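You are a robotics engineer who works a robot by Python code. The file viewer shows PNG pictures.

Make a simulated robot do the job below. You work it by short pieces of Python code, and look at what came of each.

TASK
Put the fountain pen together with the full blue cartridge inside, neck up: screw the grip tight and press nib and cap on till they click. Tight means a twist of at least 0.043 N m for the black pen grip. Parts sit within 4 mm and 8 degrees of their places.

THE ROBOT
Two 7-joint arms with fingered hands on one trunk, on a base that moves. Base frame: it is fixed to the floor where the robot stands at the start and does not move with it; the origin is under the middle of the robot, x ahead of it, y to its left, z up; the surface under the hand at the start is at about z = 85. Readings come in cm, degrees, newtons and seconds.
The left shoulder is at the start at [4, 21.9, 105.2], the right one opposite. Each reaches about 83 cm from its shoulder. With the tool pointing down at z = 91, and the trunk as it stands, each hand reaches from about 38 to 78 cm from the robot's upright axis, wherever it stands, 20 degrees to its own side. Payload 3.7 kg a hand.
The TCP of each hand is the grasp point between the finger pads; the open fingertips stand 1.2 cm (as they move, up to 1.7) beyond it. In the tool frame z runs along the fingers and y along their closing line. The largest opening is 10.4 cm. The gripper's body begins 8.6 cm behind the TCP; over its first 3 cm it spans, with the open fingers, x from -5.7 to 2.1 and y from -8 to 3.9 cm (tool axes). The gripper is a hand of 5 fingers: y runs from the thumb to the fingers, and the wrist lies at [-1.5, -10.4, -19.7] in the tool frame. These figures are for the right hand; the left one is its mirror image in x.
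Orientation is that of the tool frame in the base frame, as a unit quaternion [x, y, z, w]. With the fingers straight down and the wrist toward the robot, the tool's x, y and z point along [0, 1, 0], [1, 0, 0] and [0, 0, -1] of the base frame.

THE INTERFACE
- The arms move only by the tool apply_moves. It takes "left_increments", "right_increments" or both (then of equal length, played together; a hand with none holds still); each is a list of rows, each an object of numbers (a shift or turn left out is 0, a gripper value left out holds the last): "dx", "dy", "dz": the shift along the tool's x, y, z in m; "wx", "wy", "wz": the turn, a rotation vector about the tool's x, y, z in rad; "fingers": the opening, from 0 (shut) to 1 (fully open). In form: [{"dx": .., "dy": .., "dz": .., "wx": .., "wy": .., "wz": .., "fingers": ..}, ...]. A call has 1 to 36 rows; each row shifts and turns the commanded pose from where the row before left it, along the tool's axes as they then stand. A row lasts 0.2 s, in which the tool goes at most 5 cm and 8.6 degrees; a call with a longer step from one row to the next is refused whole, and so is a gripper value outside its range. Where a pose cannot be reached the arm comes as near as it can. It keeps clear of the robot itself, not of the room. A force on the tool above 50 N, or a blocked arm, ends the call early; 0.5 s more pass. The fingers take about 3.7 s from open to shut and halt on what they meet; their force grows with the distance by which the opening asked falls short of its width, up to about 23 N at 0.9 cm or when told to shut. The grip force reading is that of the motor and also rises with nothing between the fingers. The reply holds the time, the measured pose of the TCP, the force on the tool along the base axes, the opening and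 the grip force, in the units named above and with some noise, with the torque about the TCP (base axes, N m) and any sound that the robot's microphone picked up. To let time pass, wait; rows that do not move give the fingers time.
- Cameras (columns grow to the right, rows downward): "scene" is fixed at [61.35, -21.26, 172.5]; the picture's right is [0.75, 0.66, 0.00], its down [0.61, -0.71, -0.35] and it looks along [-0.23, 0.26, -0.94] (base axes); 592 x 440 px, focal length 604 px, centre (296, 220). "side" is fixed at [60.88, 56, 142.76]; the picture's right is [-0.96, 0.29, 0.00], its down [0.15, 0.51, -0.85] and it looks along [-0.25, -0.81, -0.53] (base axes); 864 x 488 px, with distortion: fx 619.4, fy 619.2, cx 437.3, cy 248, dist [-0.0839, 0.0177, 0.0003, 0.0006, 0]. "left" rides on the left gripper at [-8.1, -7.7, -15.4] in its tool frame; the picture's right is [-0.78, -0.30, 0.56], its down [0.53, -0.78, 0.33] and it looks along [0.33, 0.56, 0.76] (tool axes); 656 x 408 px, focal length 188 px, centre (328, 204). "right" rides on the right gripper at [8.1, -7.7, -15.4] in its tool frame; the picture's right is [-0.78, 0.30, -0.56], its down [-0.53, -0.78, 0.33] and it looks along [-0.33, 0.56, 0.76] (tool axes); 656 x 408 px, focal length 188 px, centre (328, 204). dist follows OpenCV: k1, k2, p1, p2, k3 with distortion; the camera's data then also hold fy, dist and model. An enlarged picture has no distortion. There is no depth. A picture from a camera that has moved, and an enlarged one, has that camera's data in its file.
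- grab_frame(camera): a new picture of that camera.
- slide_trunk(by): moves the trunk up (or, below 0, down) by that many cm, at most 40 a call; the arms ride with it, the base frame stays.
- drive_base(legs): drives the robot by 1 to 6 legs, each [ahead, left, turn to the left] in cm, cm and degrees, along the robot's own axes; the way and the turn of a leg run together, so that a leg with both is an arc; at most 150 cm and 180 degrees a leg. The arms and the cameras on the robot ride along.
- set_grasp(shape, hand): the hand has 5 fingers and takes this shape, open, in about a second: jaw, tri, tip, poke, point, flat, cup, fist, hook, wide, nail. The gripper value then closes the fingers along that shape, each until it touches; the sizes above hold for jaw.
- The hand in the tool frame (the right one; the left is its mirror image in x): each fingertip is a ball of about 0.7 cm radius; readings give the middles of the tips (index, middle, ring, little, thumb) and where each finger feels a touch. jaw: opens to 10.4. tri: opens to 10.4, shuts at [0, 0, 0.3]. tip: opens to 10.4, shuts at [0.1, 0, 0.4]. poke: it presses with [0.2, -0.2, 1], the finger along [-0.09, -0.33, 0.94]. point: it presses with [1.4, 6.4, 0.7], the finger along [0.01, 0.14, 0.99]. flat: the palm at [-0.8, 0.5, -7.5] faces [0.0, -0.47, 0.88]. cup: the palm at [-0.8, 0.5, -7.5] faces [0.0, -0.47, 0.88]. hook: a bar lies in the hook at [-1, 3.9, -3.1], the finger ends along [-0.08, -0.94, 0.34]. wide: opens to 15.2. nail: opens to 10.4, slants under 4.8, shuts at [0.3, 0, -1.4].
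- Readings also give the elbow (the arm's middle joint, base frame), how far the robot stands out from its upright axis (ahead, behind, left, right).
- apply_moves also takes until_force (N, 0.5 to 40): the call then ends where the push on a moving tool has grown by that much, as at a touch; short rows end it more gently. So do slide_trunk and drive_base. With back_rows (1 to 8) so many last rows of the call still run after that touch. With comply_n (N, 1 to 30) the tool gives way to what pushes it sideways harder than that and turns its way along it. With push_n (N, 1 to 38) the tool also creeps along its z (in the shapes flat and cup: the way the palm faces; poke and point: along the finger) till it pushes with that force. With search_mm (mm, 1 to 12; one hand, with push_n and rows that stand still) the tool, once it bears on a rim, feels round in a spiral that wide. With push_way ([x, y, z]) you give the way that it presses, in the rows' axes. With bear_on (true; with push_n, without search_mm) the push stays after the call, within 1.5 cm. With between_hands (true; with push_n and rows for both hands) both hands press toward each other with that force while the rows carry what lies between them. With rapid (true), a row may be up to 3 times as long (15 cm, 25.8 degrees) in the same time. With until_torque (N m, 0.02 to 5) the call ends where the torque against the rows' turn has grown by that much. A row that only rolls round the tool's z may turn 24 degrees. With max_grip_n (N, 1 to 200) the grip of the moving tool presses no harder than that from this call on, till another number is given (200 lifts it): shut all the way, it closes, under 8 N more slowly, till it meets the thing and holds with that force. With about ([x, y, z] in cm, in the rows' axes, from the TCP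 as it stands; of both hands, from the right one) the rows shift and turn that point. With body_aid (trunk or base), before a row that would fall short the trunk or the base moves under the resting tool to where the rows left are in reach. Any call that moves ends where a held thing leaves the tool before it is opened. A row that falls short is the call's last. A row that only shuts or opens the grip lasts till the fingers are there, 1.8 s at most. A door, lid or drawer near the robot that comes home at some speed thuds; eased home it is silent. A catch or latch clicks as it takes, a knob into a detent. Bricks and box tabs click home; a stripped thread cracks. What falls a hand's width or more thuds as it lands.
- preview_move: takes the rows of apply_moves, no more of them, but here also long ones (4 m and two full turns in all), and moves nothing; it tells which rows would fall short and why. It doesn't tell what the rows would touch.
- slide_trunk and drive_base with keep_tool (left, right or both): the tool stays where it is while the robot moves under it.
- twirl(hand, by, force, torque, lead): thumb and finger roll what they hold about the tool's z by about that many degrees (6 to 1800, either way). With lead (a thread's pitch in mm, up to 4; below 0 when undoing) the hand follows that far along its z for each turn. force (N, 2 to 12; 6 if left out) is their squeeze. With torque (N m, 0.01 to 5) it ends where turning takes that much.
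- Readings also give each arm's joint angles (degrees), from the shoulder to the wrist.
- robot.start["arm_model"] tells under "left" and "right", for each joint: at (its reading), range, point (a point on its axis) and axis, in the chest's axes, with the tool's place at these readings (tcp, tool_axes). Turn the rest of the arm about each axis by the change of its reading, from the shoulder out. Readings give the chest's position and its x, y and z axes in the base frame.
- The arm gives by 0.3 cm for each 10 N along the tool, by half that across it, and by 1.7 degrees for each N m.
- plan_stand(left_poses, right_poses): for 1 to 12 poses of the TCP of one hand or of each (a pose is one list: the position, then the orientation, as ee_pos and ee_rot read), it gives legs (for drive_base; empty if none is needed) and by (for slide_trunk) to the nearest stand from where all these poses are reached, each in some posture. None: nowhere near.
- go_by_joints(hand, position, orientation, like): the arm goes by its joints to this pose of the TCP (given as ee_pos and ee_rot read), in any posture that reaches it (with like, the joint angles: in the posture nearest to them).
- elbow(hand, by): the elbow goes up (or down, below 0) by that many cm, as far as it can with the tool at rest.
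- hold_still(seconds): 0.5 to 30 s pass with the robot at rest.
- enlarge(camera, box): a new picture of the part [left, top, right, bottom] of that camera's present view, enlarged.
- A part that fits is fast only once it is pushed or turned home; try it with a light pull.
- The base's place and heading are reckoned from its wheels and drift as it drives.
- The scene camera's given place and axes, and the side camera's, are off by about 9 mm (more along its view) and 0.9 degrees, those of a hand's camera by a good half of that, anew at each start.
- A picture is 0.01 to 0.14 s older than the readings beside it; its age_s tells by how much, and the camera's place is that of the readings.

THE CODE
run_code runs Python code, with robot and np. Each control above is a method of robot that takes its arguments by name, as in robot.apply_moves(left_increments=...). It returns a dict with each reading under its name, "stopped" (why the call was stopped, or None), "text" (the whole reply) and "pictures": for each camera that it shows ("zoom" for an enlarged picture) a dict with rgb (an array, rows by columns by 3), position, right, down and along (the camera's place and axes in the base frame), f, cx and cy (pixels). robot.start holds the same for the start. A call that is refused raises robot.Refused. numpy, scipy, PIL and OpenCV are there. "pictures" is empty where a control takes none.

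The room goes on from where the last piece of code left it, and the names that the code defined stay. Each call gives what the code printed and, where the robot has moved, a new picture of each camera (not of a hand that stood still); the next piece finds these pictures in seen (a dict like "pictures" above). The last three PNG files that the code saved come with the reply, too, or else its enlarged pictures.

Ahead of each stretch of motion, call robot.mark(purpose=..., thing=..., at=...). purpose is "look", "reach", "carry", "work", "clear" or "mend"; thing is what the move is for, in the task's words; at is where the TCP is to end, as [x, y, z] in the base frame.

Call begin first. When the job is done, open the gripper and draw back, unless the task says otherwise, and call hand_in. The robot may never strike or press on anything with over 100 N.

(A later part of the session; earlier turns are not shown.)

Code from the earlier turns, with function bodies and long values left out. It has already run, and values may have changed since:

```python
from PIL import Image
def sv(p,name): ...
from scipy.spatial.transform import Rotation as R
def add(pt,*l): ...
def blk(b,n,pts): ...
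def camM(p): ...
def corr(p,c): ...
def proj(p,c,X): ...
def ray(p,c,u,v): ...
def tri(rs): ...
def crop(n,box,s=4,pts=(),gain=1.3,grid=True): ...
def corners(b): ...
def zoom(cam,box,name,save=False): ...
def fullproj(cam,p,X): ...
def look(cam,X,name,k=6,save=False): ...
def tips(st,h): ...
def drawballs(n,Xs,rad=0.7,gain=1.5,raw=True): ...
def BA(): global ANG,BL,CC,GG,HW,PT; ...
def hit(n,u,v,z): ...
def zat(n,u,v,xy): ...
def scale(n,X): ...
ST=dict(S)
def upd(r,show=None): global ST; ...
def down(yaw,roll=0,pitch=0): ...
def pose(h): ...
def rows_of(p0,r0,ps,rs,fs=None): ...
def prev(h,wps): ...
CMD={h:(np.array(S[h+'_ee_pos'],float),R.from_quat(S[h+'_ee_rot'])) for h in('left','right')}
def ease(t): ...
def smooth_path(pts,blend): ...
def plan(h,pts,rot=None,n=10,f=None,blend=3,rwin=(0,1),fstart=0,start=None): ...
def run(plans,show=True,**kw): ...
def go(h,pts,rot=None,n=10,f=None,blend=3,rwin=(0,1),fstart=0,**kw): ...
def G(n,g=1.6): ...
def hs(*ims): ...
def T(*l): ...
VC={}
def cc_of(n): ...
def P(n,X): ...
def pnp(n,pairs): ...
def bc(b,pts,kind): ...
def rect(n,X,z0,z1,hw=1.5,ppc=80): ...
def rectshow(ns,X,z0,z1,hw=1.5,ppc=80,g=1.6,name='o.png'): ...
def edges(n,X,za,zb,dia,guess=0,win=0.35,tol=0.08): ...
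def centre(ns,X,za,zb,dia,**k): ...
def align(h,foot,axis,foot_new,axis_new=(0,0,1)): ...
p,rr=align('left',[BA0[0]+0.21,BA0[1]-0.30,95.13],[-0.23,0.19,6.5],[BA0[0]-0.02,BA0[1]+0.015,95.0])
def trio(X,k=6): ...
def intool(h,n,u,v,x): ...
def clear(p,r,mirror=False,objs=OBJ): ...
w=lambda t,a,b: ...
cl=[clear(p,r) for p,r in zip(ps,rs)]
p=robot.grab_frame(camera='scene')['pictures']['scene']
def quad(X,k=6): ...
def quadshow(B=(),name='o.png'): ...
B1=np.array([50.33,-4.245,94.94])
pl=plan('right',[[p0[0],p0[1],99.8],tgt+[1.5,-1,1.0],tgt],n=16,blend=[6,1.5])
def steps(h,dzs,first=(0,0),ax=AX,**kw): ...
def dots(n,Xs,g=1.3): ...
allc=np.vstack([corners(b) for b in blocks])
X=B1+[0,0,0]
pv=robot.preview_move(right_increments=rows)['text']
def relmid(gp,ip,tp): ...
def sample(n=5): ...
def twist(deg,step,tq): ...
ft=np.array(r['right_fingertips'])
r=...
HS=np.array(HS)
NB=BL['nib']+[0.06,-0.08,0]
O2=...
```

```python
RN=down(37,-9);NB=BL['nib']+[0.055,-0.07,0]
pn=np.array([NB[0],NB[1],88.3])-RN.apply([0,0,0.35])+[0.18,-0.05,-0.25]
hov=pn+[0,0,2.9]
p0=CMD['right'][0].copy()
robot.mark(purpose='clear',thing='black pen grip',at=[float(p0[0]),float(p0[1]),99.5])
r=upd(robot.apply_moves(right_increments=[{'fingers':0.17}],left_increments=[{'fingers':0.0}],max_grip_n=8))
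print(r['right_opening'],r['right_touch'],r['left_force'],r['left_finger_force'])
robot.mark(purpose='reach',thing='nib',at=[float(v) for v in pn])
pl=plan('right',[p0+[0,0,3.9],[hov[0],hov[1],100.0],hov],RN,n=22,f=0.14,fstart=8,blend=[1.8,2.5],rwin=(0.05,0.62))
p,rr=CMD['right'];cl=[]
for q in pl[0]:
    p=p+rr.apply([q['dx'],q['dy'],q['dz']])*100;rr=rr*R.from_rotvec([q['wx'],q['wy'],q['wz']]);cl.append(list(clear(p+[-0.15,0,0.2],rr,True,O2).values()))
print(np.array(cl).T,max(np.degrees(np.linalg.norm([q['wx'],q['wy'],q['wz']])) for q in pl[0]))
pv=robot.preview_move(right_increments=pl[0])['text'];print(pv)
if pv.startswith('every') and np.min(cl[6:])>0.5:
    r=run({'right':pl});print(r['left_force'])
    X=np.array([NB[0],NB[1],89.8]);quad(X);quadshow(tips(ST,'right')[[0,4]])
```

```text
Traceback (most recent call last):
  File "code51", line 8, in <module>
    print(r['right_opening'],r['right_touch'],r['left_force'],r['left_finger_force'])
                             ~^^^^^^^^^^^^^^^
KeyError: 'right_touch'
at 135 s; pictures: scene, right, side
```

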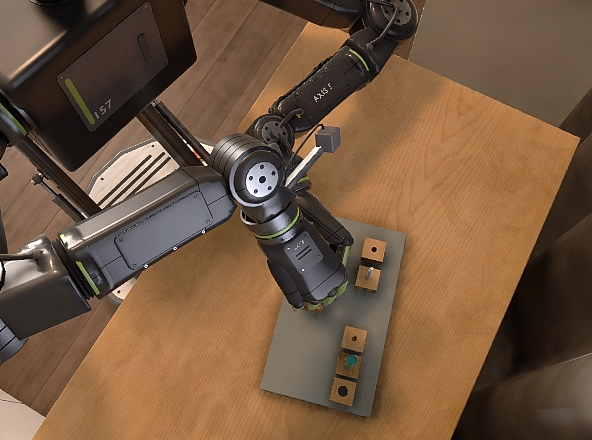

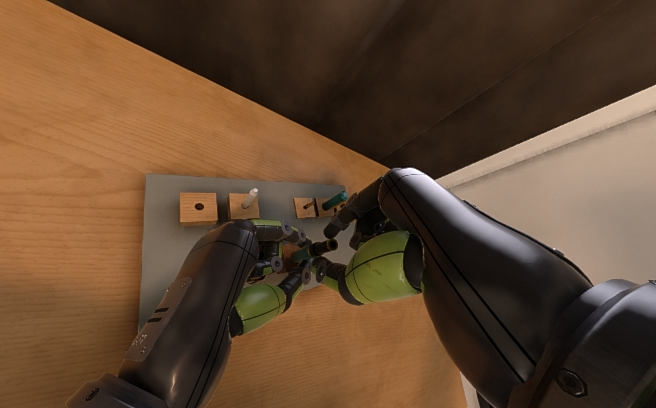

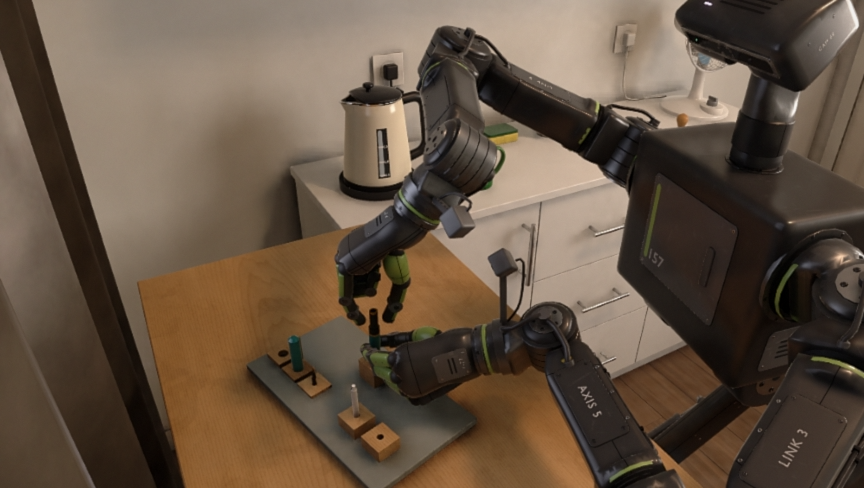

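```python
print(r['right_opening'],r['left_force'],r['left_finger_force'])
robot.mark(purpose='reach',thing='nib',at=[float(v) for v in pn])
pl=plan('right',[p0+[0,0,3.9],[hov[0],hov[1],100.0],hov],RN,n=22,f=0.14,fstart=8,blend=[1.8,2.5],rwin=(0.05,0.62))
p,rr=CMD['right'];cl=[]
for q in pl[0]:
    p=p+rr.apply([q['dx'],q['dy'],q['dz']])*100;rr=rr*R.from_rotvec([q['wx'],q['wy'],q['wz']]);cl.append(list(clear(p+[-0.15,0,0.2],rr,True,O2).values()))
print(np.array(cl).T,max(np.degrees(np.linalg.norm([q['wx'],q['wy'],q['wz']])) for q in pl[0]))
pv=robot.preview_move(right_increments=pl[0])['text'];print(pv)
if pv.startswith('every') and np.min(cl[6:])>0.5:
    r=run({'right':pl});print(r['left_force'])
    X=np.array([NB[0],NB[1],89.8]);quad(X);quadshow(tips(ST,'right')[[0,4]])
```

```text
1.72 [2.4, -4.5, 0.5] 7.6
[[ 0.185  0.185  0.185  0.188  0.561  1.257  1.645  1.735  2.217  3.161  4.325  5.214  5.269  4.782  4.264  3.791  3.415  3.08   2.838  2.63   2.526  2.494]
 [ 8.374  8.505  8.736  9.098  9.591 10.004  9.855  9.251  8.662  8.182  7.789  7.094  5.9    4.784  3.839  3.101  2.611  2.371  2.322  2.322  2.322  2.322]
 [ 2.748  3.038  3.515  4.174  4.998  5.915  6.507  6.586  6.586  6.734  7.062  7.097  6.52   5.659  4.954  4.469  4.065  3.763  3.475  3.288  3.196  3.169]] 5.845545319890488
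every row is in reach
right fingertips at the last pose, as now bent (base frame): [[59.6, -3.5, 91.1], [58.1, -4.8, 96.6], [58.8, -6.1, 97.5], [59.3, -7.1, 98.4], [57.0, -5.5, 91.2]]
t: 139.6
right_ee_pos: [58.36, -4.49, 91.49]
right_ee_rot: [0.445, 0.892, -0.033, 0.071]
right_force: [0.7, -0.4, 0.0]
right_moment: [-0.01, 0.02, 0.0]
right_opening: 1.32
right_finger_force: 0.0
right_shape: tip
right_fingertips: [[0.07, 1.4, 0.37], [-0.9, -0.45, -4.7], [-2.47, -0.69, -5.57], [-3.6, -0.82, -6.17], [0.06, -1.53, 0.3]]
right_joint angles: [104.8, 25.7, -99.9, 87.7, -101.7, 57.2, -151.6]
right_elbow: [32.32, -33.95, 112.05]
right joints allow a turn about the tool's z of: [130.0, -10.0]
right meas-cmd [0.03  0.092 0.194] [ 0.166 -0.185 -0.008]
[3.0, -4.0, 0.7]
at 140 s; pictures: scene, right, side, o.png
```

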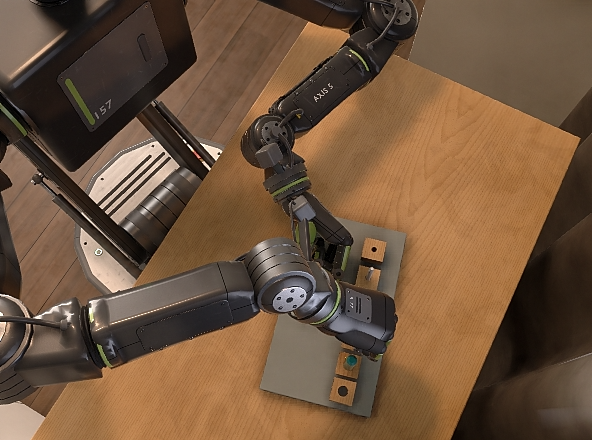

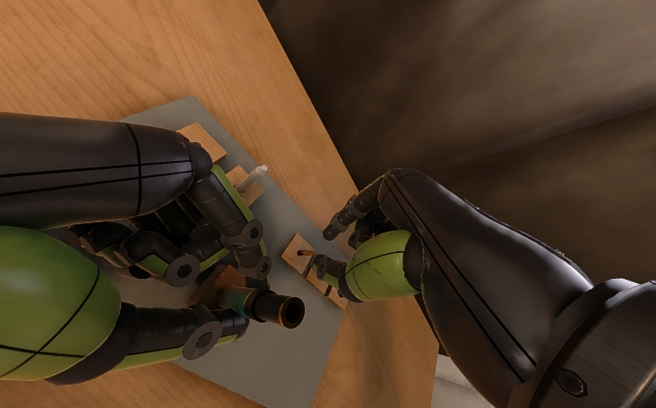

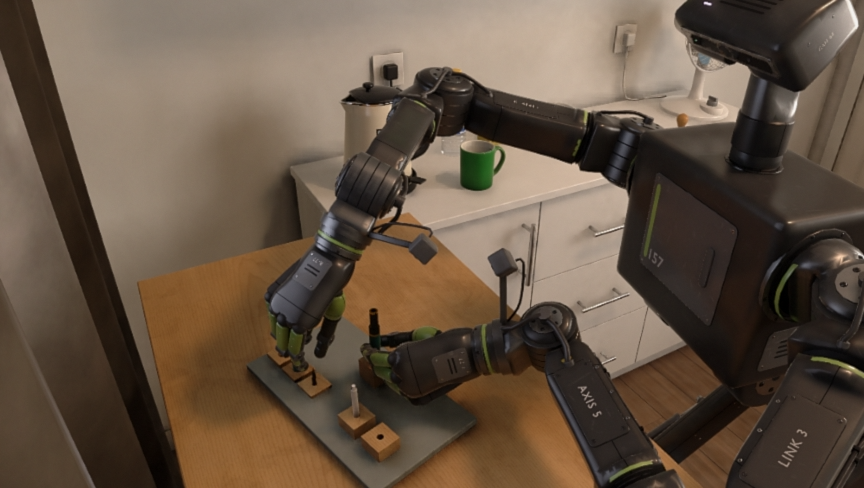

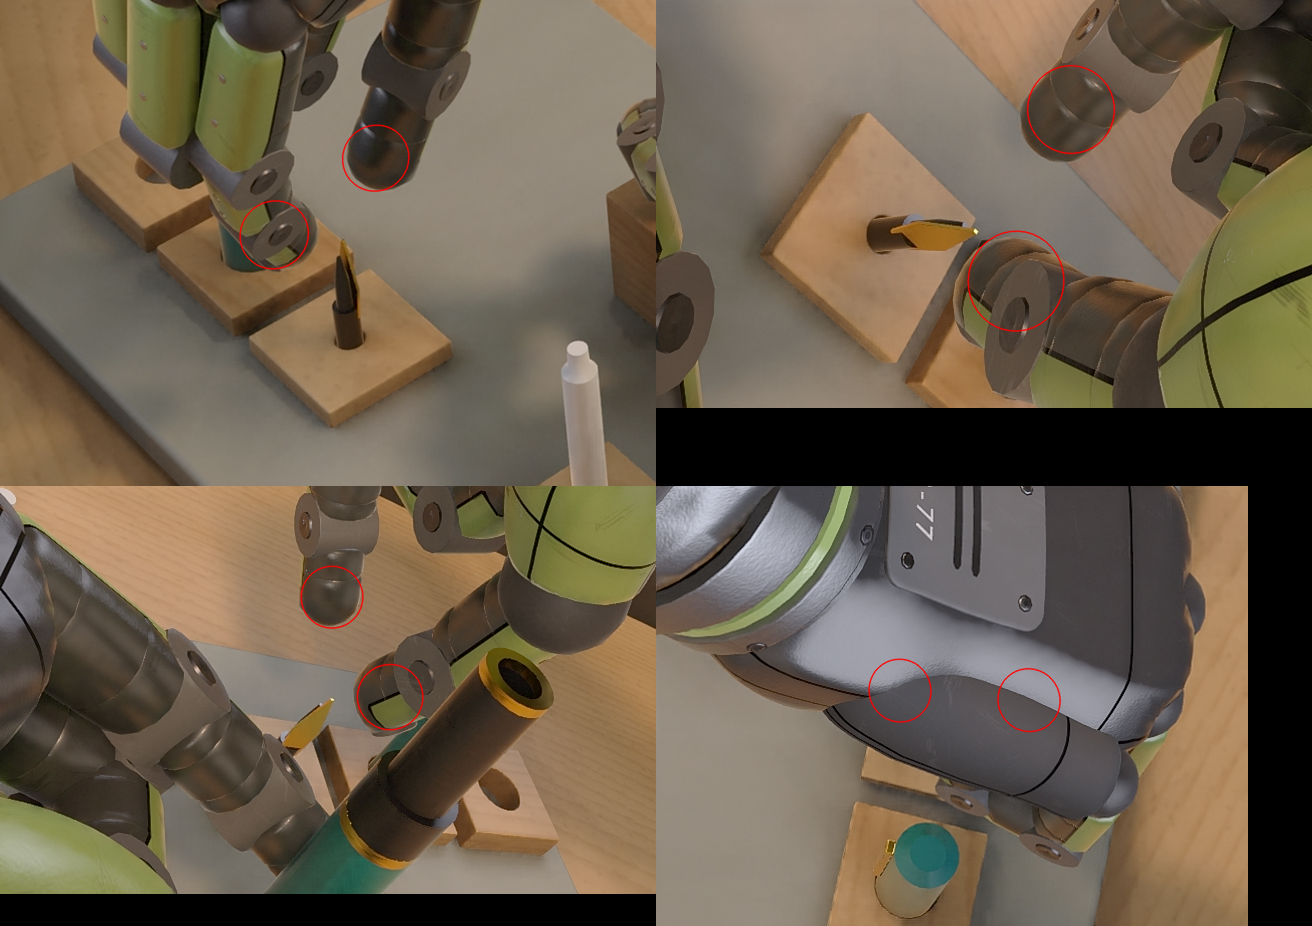

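```python
g,m=relmid([(444,239),(332,213),(321,232)],[(384,233),(330,110),(408,119)],[(481,156),(387,206),(348,288)])
print(PT['nib_top'],NB, 'collar',T(('Sd',446,311),('Rr',256,233)))
want=g+(BL['nib']-PT['nib_top']);want[2]=g[2]-1.45
print(want,want-m,down(37).inv().apply(want-m))
```

```text
L pnp [ 0.025  0.056 -0.002  0.069 -0.031 -0.002] [0.  0.1]
Rr pnp [-0.002 -0.083  0.02  -0.075  0.    -0.005] [-0.  -0.1]
ref (array([58.031, -4.84 , 89.594]), [0.023, 0.014, 0.011]) 
index (array([59.273, -3.619, 91.156]), [0.028, 0.027, 0.002]) 
thumb (array([56.979, -5.317, 91.239]), [0.038, 0.043, 0.077]) 
mid [58.126 -4.468 91.198]
[58.003 -4.569 89.737] [58.183 -4.576 86.88 ] collar (array([58.201, -4.915, 87.486]), [0.042, 0.042])
[58.156 -4.776 88.144] [ 0.03  -0.308 -3.054] [-0.264 -0.162  3.054]
at 140 s; pictures: none, as the robot has not moved
```

```python
SH=np.array([0.055,-0.07,0]);NT=PT['nib_top']+SH
print(P('Sd',NT),P('Rr',corners('nib')+SH))
cs=corners('nib')+SH;uv=np.array([(209,113),(318,217),(237,362),(114,254)]);pp=P('Rr',cs)
prs=[(cs[np.argmin(np.linalg.norm(pp-q,axis=1))],*q) for q in uv]
pnp('Rr',prs+[(NT,321,232)]);pnp('L',[(NT,332,213),(BL['grip']+SH,499,303)])
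a=T(('Sd',384,233),('L',330,110),('Rr',408,119));b=T(('Sd',481,156),('L',387,206),('Rr',348,288));m=(a[0]+b[0])/2
g=T(('Sd',444,239),('L',332,213),('Rr',321,232));print(a,b,m,g,T(('Sd',446,311),('Rr',256,233)))
want=np.array([NB[0],NB[1],88.3]);print(want-m,down(37).inv().apply(want-m))
rectshow(['Sd','L','Rr'],NB,86,93,hw=2.6,ppc=80)
VC.pop('L');VC.pop('Rr')
```

```text
[442.586 239.483] [[240.445 346.683]
 [321.657 202.523]
 [115.227 235.41 ]
 [212.672  94.414]]
Rr pnp [ 0.004 -0.346 -0.131  0.026 -0.175 -0.014] [ 1.1 -1.2  0.4  1.3  0.8  1.3 -0.7 -0.1 -1.5 -1.4]
L pnp [-0.015 -0.083  0.028 -0.025  0.126 -0.107] [ 0.5 -0.6 -0.7  0.6]
(array([59.279, -3.428, 91.306]), [0.019, 0.014, 0.029]) (array([56.99 , -5.125, 91.382]), [0.046, 0.019, 0.058]) [58.135 -4.277 91.344] (array([58.039, -4.645, 89.747]), [0.013, 0.02, 0.031]) (array([58.206, -4.608, 87.763]), [0.036, 0.036])
[ 0.048 -0.299 -3.044] [-0.268 -0.141  3.044]
at 140 s; pictures: o.png
```

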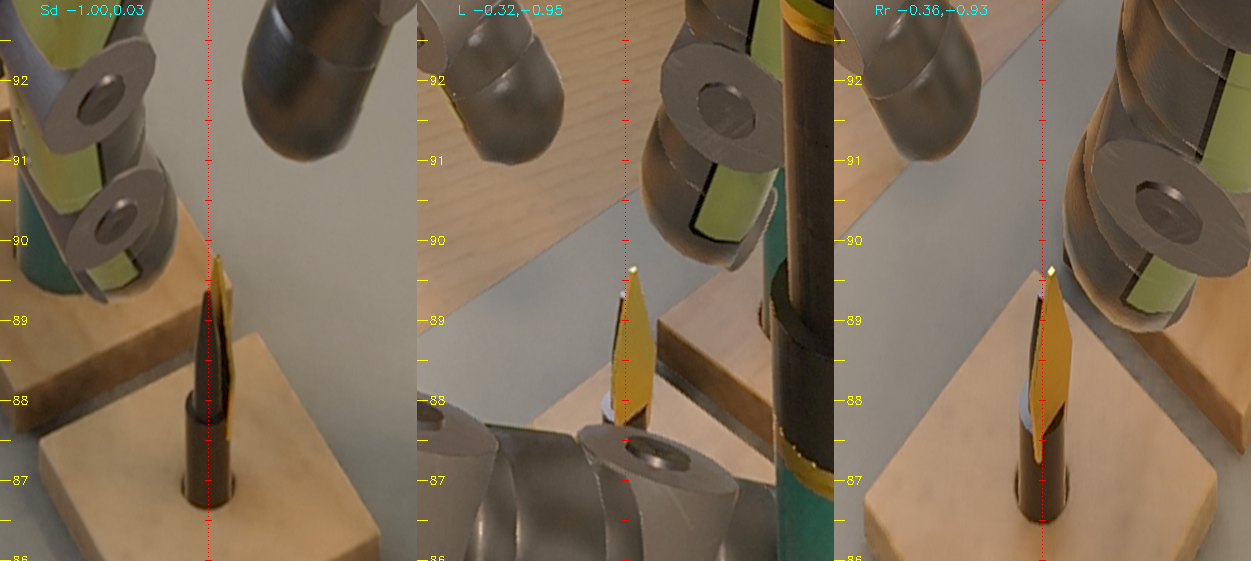

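```python
p0=CMD['right'][0];dl=np.array([0.045,-0.28,0])
r=go('right',[p0+dl+[0,0,-1.0],p0+dl+[0,0,-3.06]],n=7,blend=0.6,until_force=4)
X=np.array([NB[0],NB[1],88.8]);quad(X);quadshow()
```

```text
t: 141.5
right_ee_pos: [58.47, -4.65, 88.48]
right_ee_rot: [0.445, 0.892, -0.033, 0.071]
right_force: [-1.2, 0.5, -0.8]
right_moment: [-0.02, 0.0, 0.0]
right_opening: 1.32
right_finger_force: 0.0
right_shape: tip
right_fingertips: [[0.07, 1.4, 0.37], [-0.9, -0.45, -4.7], [-2.47, -0.69, -5.57], [-3.6, -0.82, -6.17], [0.06, -1.53, 0.3]]
right_joint angles: [101.9, 26.2, -101.4, 88.4, -105.2, 54.6, -149.8]
right_elbow: [32.97, -34.22, 111.01]
right joints allow a turn about the tool's z of: [130.0, -10.0]
right meas-cmd [0.095 0.212 0.244] [ 0.166 -0.185 -0.008]
at 142 s; pictures: scene, right, side, o.png
```

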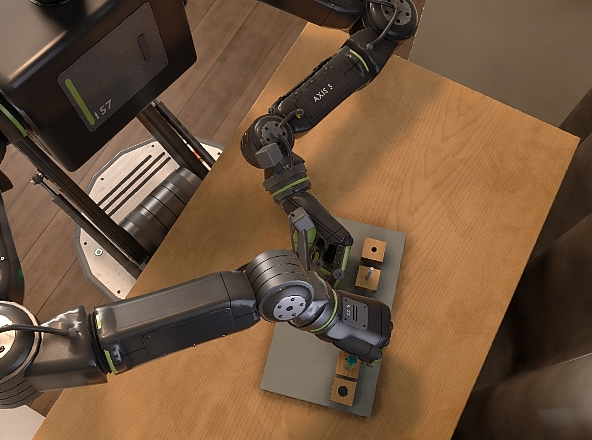

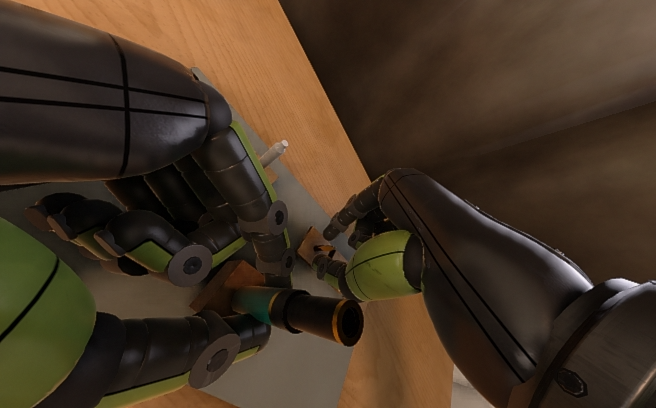

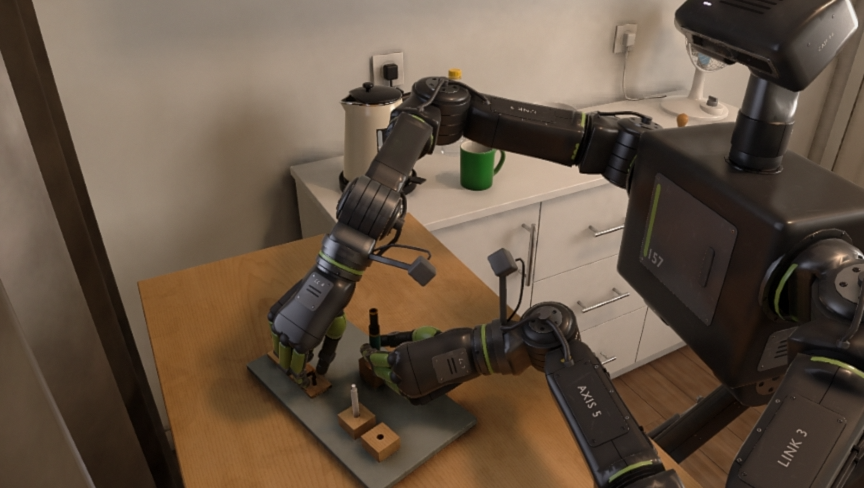

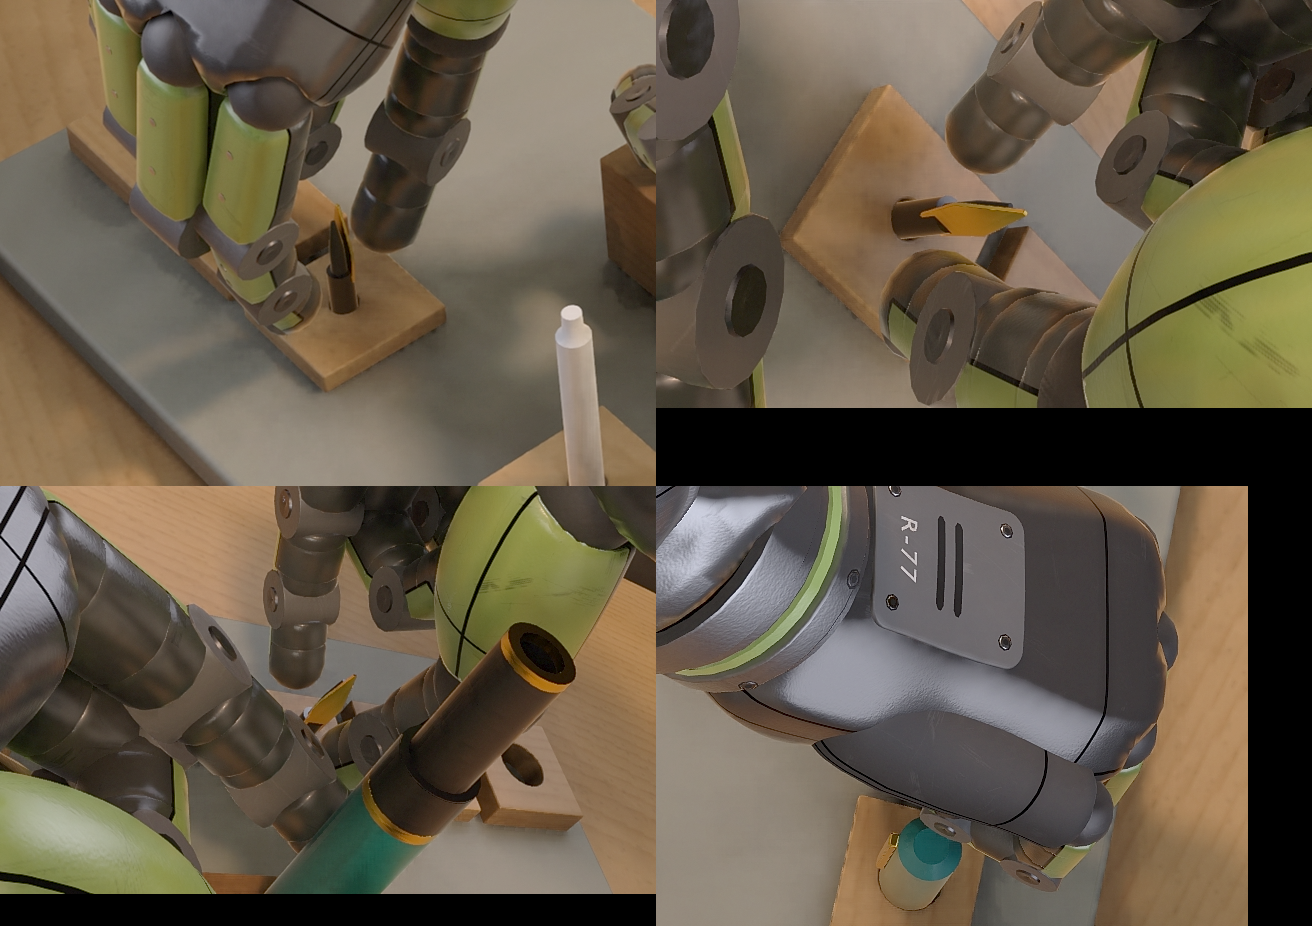

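```python
uv=np.array([(229,85),(133,235)]);pp=P('Rr',cs)
prs=[(cs[np.argmin(np.linalg.norm(pp-q,axis=1))],*q) for q in uv]
pnp('Rr',prs+[(NT,370,213)]);pnp('L',[(NT,355,190),(BL['grip']+SH,522,280)])
a=T(('Sd',388,297),('L',297,175),('Rr',332,132));b=T(('Sd',484,218),('Rr',275,300));m=(a[0]+b[0])/2
g=T(('Sd',438,204),('L',355,190),('Rr',370,213));print(a,b,m,g)
print(want-m,down(37).inv().apply(want-m))
VC.pop('L');VC.pop('Rr');
```

```text
Rr pnp [-0.043 -0.08  -0.252 -0.075 -0.022  0.074] [ 1.9 -1.4 -1.   4.1 -0.4 -0.9]
L pnp [-0.016 -0.102  0.02  -0.046  0.105 -0.096] [ 0.4 -0.6 -0.5  0.5]
(array([59.352, -3.709, 88.246]), [0.008, 0.02, 0.016]) (array([57.042, -5.422, 88.341]), [0.048, 0.048]) [58.197 -4.565 88.293] (array([58.038, -4.639, 89.742]), [0.006, 0.01, 0.016])
[-0.014 -0.01   0.007] [-0.    -0.017 -0.007]
at 142 s; pictures: none, as the robot has not moved
```

```python
r=upd(robot.apply_moves(right_increments=[{'fingers':0.0}],max_grip_n=6.5),'right')
quad(X);quadshow()
```

```text
t: 142.8
right_ee_pos: [58.48, -4.67, 88.5]
right_ee_rot: [0.445, 0.892, -0.033, 0.071]
right_force: [0.4, -0.5, 0.0]
right_mean force: [0.13, 0.27, 0.53]
right_moment: [0.01, -0.02, 0.02]
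right_opening: 0.0
right_finger_force: 6.8
right_shape: tip
right_fingertips: [[0.16, 0.72, 0.46], [-0.88, -0.38, -5.24], [-2.52, -0.75, -6.03], [-3.64, -0.64, -6.6], [0.01, -0.69, 0.32]]
right_touch: [[0.18, 0.28, 0.66], -, -, -, [-0.04, -0.28, 0.43]]
right_joint angles: [101.9, 26.3, -101.3, 88.6, -105.3, 54.6, -149.7]
right_elbow: [32.79, -34.43, 110.87]
right joints allow a turn about the tool's z of: [130.0, -10.0]
at 143 s; pictures: scene, right, side, o.png
```

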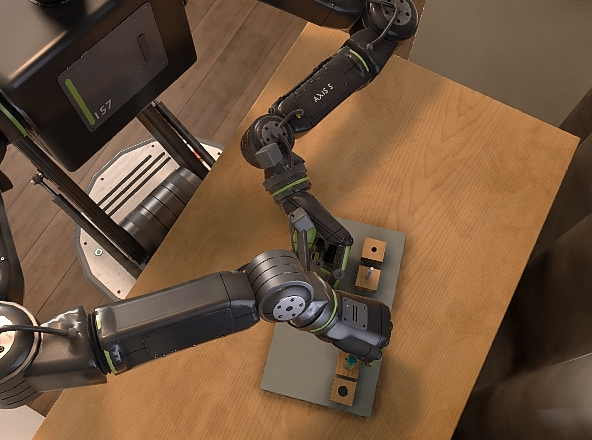

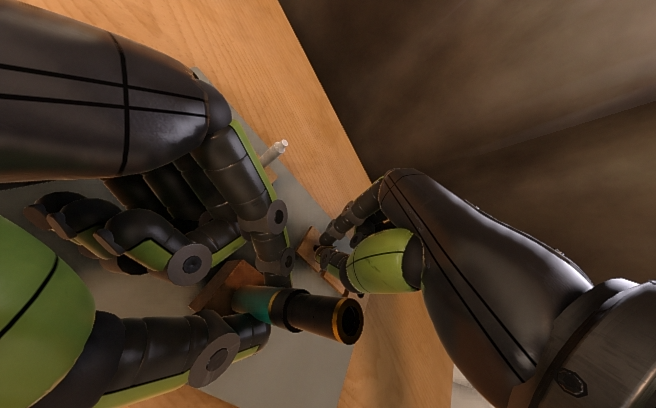

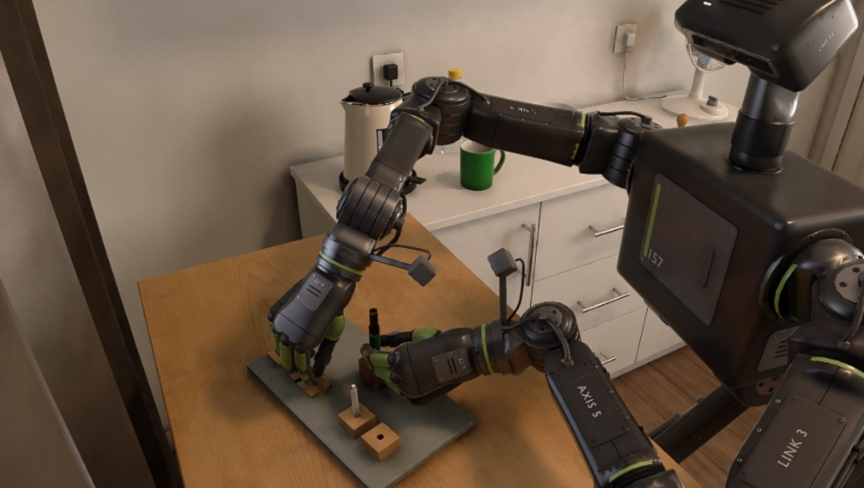

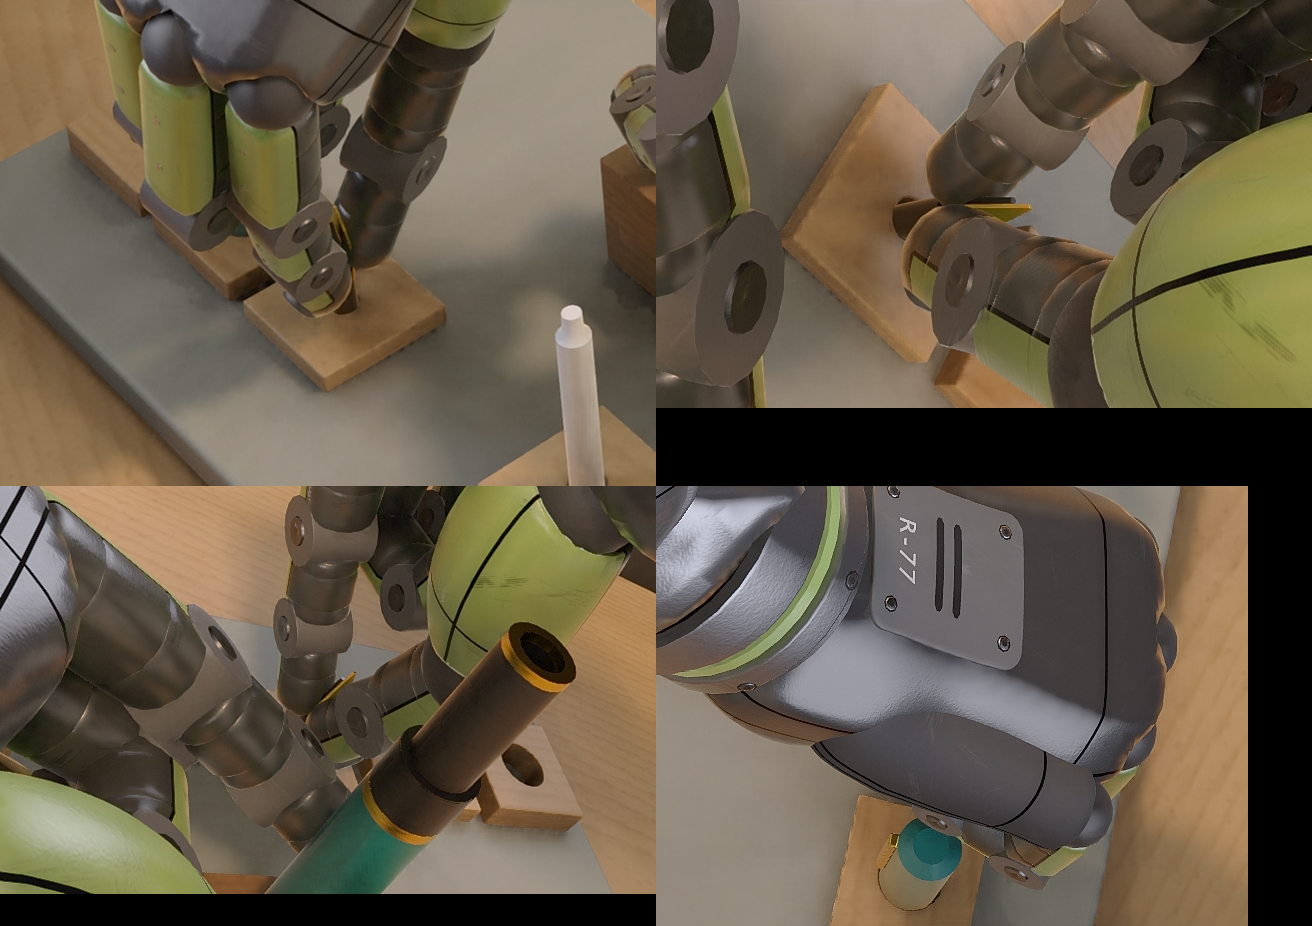

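```python
GT=np.array([50.1,-3.83,97.5]);AX=np.array([-0.012,0.04,1.0])
p0=CMD['right'][0].copy()
p,rr=align('right',[NB[0],NB[1],86.5],[0,0,1],GT+AX*0.75,AX)
robot.mark(purpose='carry',thing='nib',at=[float(p[0]),float(p[1]),98.3])
pl=plan('right',[[p0[0],p0[1],p[2]+1.2],p+[1.2,-0.1,1.0],p],rr,n=17,blend=[5,1.5],rwin=(0.3,0.9))
pv=robot.preview_move(right_increments=pl[0])['text'];print(pv)
if pv.startswith('every'):
    r=run({'right':pl});print(r['left_force'])
    X=GT+[0,0,0.3];trio(X);rectshow(['Sd','L','Rr'],GT,93,102,hw=1.5,ppc=100)
    Image.fromarray(hs(G('Sd')[:,200:700],G('Rr'),G('L'))).save('o2.png')
```

```text
every row is in reach
right fingertips at the last pose, as now bent (base frame): [[50.8, -3.4, 99.7], [49.9, -4.0, 105.5], [50.6, -5.3, 106.6], [51.1, -6.1, 107.4], [49.7, -4.5, 99.9]]
t: 146.6
right_ee_pos: [50.34, -3.89, 100.08]
right_ee_rot: [0.443, 0.891, -0.05, 0.085]
right_force: [0.3, -0.5, 0.0]
right_moment: [0.03, -0.05, 0.03]
right_opening: 0.0
right_finger_force: 6.6
right_shape: tip
right_fingertips: [[0.12, 0.59, 0.37], [-0.89, -0.21, -5.83], [-2.49, -0.53, -6.55], [-3.64, -0.47, -7.01], [0.01, -0.69, 0.32]]
right_touch: [[0.07, 0.23, 0.45], -, -, -, [0.08, -0.2, 0.42]]
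right_joint angles: [117.5, 28.5, -96.5, 101.3, -95.3, 68.5, -143.6]
right_elbow: [29.34, -35.42, 118.33]
right joints allow a turn about the tool's z of: [140.0, -20.0]
right meas-cmd [0.078 0.127 0.082] [-0.017 -0.061  0.066]
[2.7, -3.7, -0.1]
at 147 s; pictures: scene, right, side, o.png, o2.png
```

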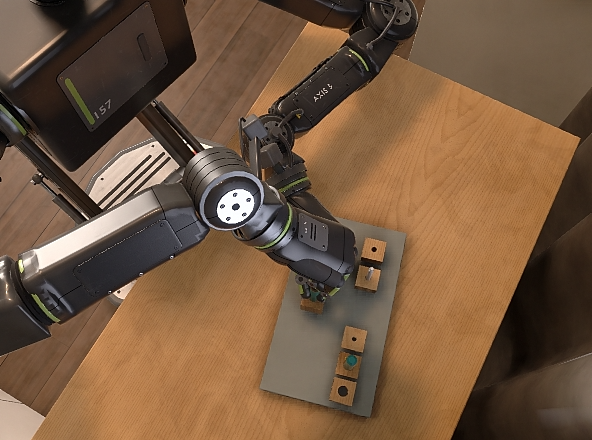

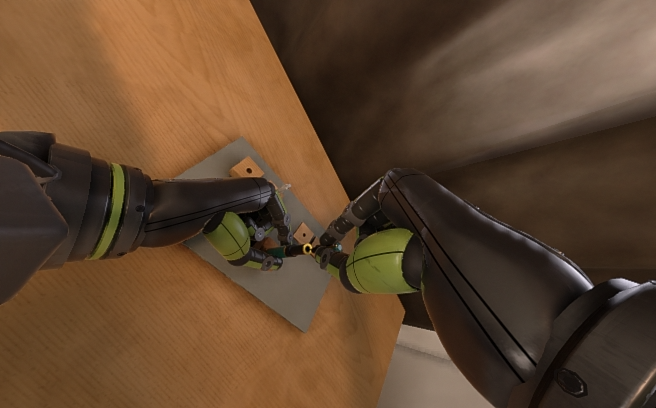

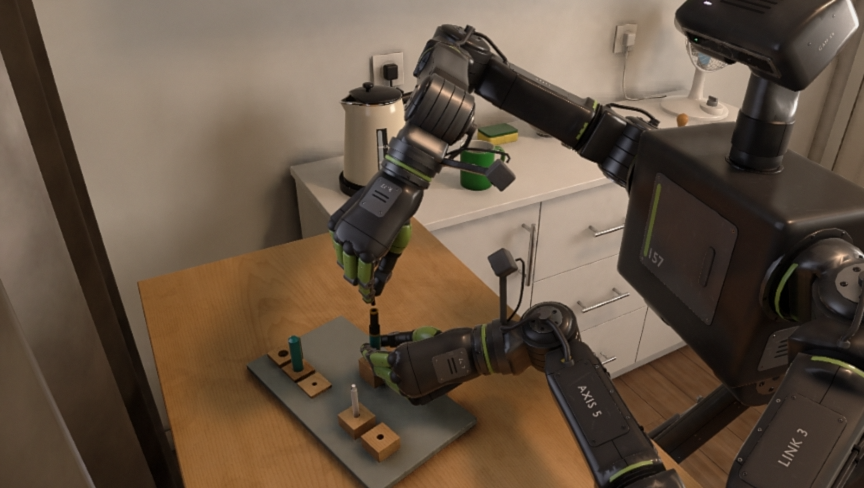

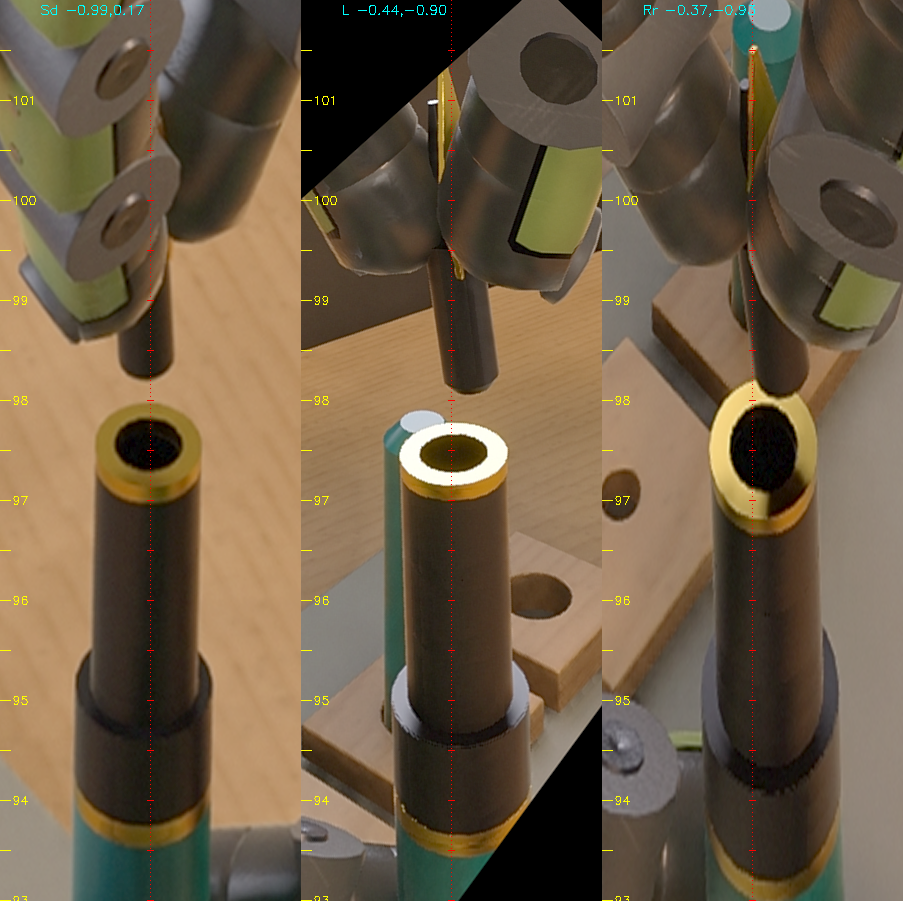

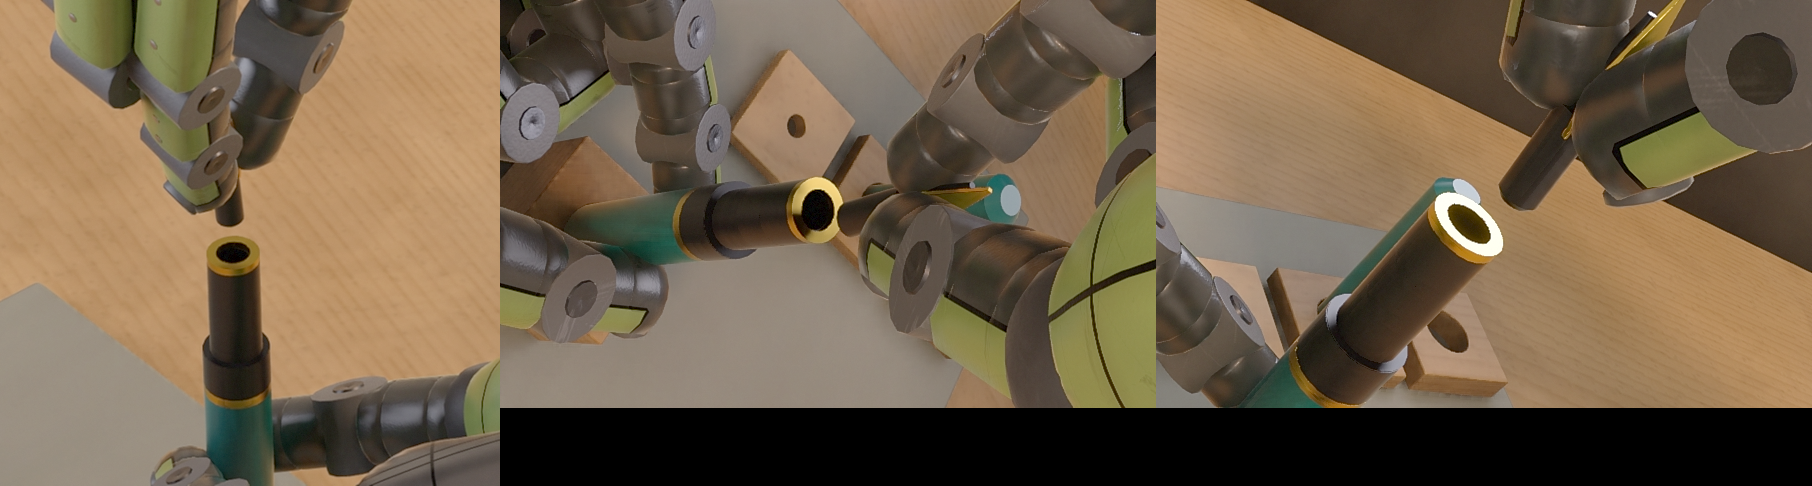

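```python
def trio(X,k=6,ks=6):
    look('left',X,'L',k);look('right',X,'Rr',k);look('side',X,'Sd',ks)
trio(GT+[0,0,1.2],7,10);look('scene',GT,'Sc',10)
rectshow(['Sd','L','Rr'],GT,96.5,101.7,hw=0.9,ppc=170,g=2);Image.fromarray(G('Sc',1.8)).save('o2.png')
```

```text
at 147 s; pictures: o.png, o2.png
```

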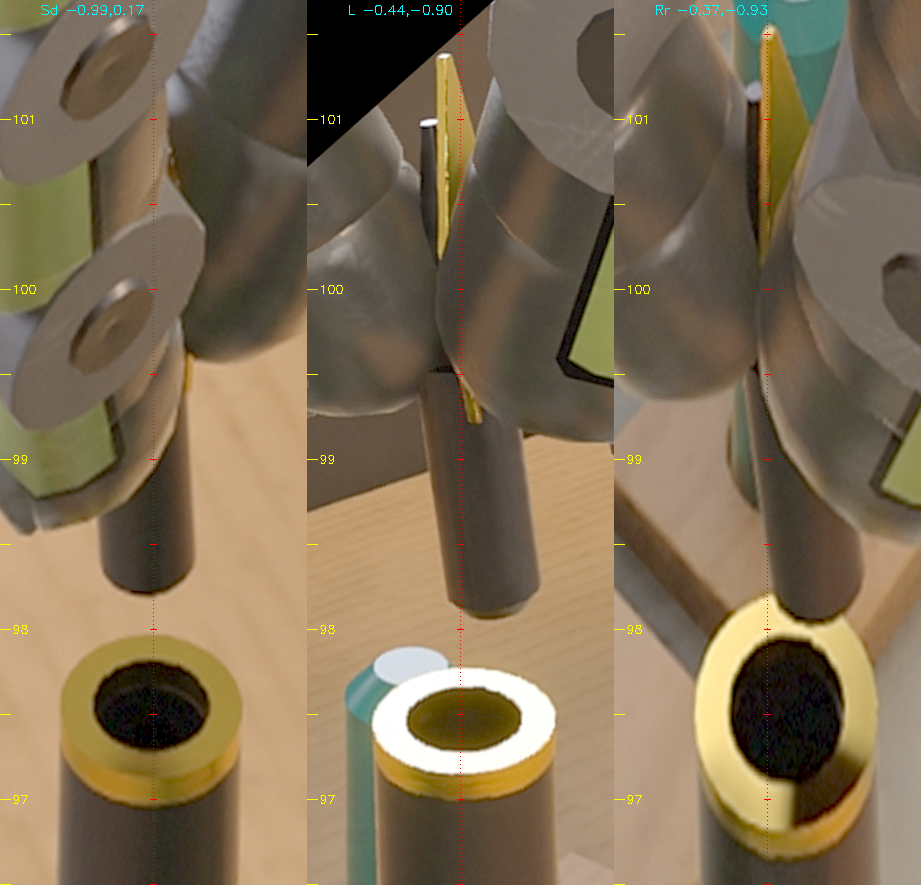

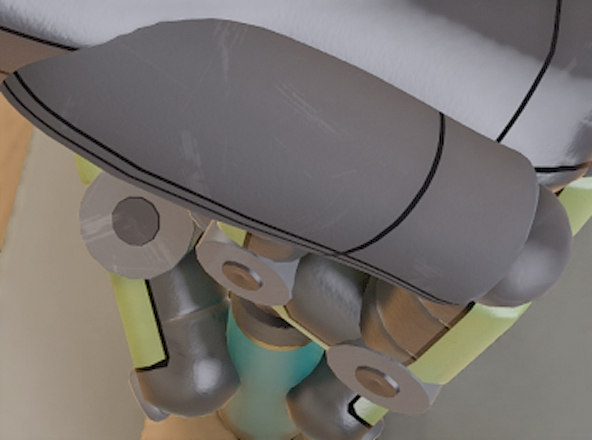

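```python
AX=np.array([-0.01,0.031,1.0])
p,rr=align('right',[GT[0]-0.003,GT[1]-0.19,98.2],[0.068,0.10,1],GT+AX*0.22,AX)
r=go('right',[p+[0,0,0.3],p],rr,n=7,blend=0.1,rwin=(0,0.55))
trio(GT+[0,0,1.0],7,10);rectshow(['Sd','L','Rr'],GT,96,101.2,hw=0.9,ppc=170,g=2)
```

```text
t: 148.1
right_ee_pos: [50.1, -3.82, 99.75]
right_ee_rot: [0.444, 0.89, -0.002, 0.101]
right_force: [-0.2, 0.6, -0.1]
right_moment: [0.01, -0.01, -0.02]
right_opening: 0.0
right_finger_force: 6.3
right_shape: tip
right_fingertips: [[0.12, 0.59, 0.37], [-0.89, -0.21, -5.83], [-2.49, -0.41, -6.55], [-3.64, -0.47, -7.01], [0.11, -0.8, 0.28]]
right_touch: [[0.11, 0.21, 0.53], -, -, -, [0.06, -0.23, 0.38]]
right_joint angles: [116.3, 32.0, -96.6, 107.2, -101.7, 64.0, -138.4]
right_elbow: [29.16, -36.91, 117.61]
right joints allow a turn about the tool's z of: [170.0, -20.0]
right meas-cmd [-0.024  0.123  0.229] [0.142 0.272 0.308]
at 148 s; pictures: scene, right, side, o.png
```

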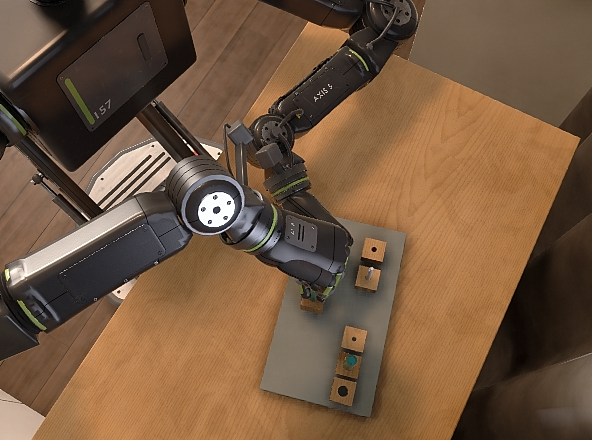

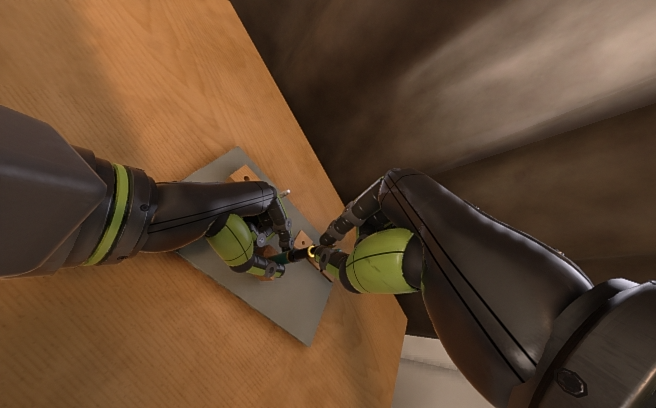

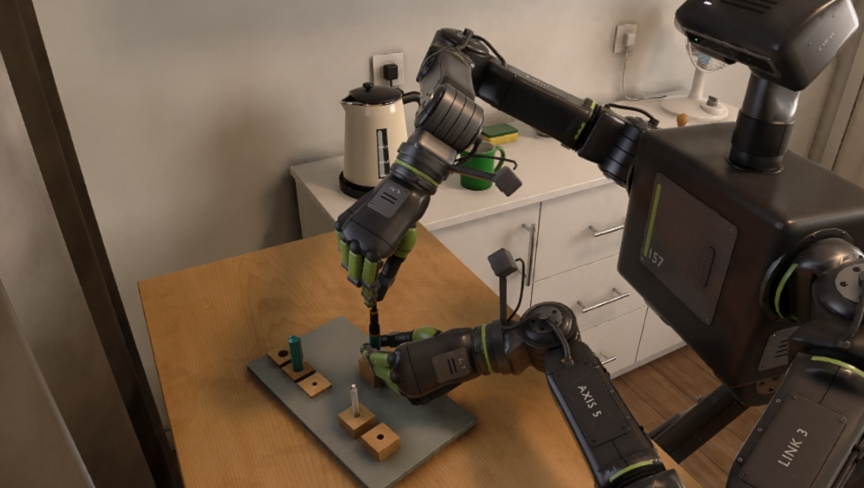

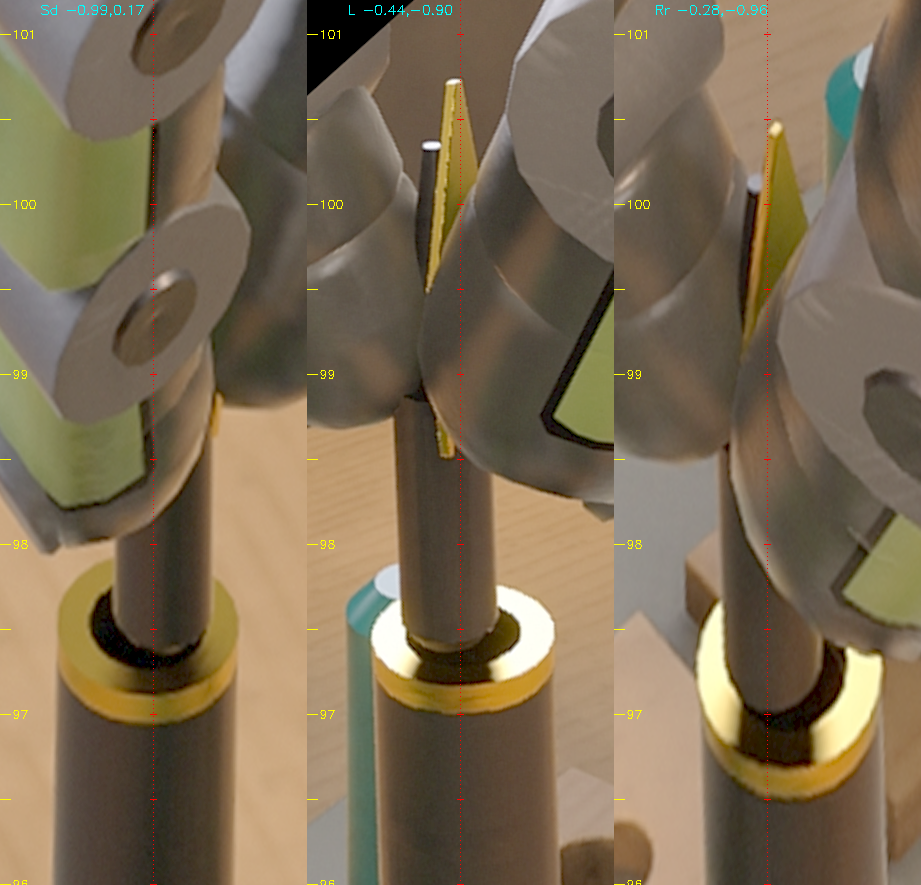

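```python
r=go('right',CMD['right'][0]+[0.055,-0.11,0.02],n=2,show=False);print(r['right_force'])
trio(GT+[0,0,1.0],7,10);rectshow(['Sd','L','Rr'],GT,96,101.2,hw=0.9,ppc=170,g=2)
```

```text
right meas-cmd [-0.149  0.173  0.229] [-0.074  0.131  0.45 ]
[-0.2, 0.2, -0.2]
at 149 s; pictures: scene, side, o.png
```

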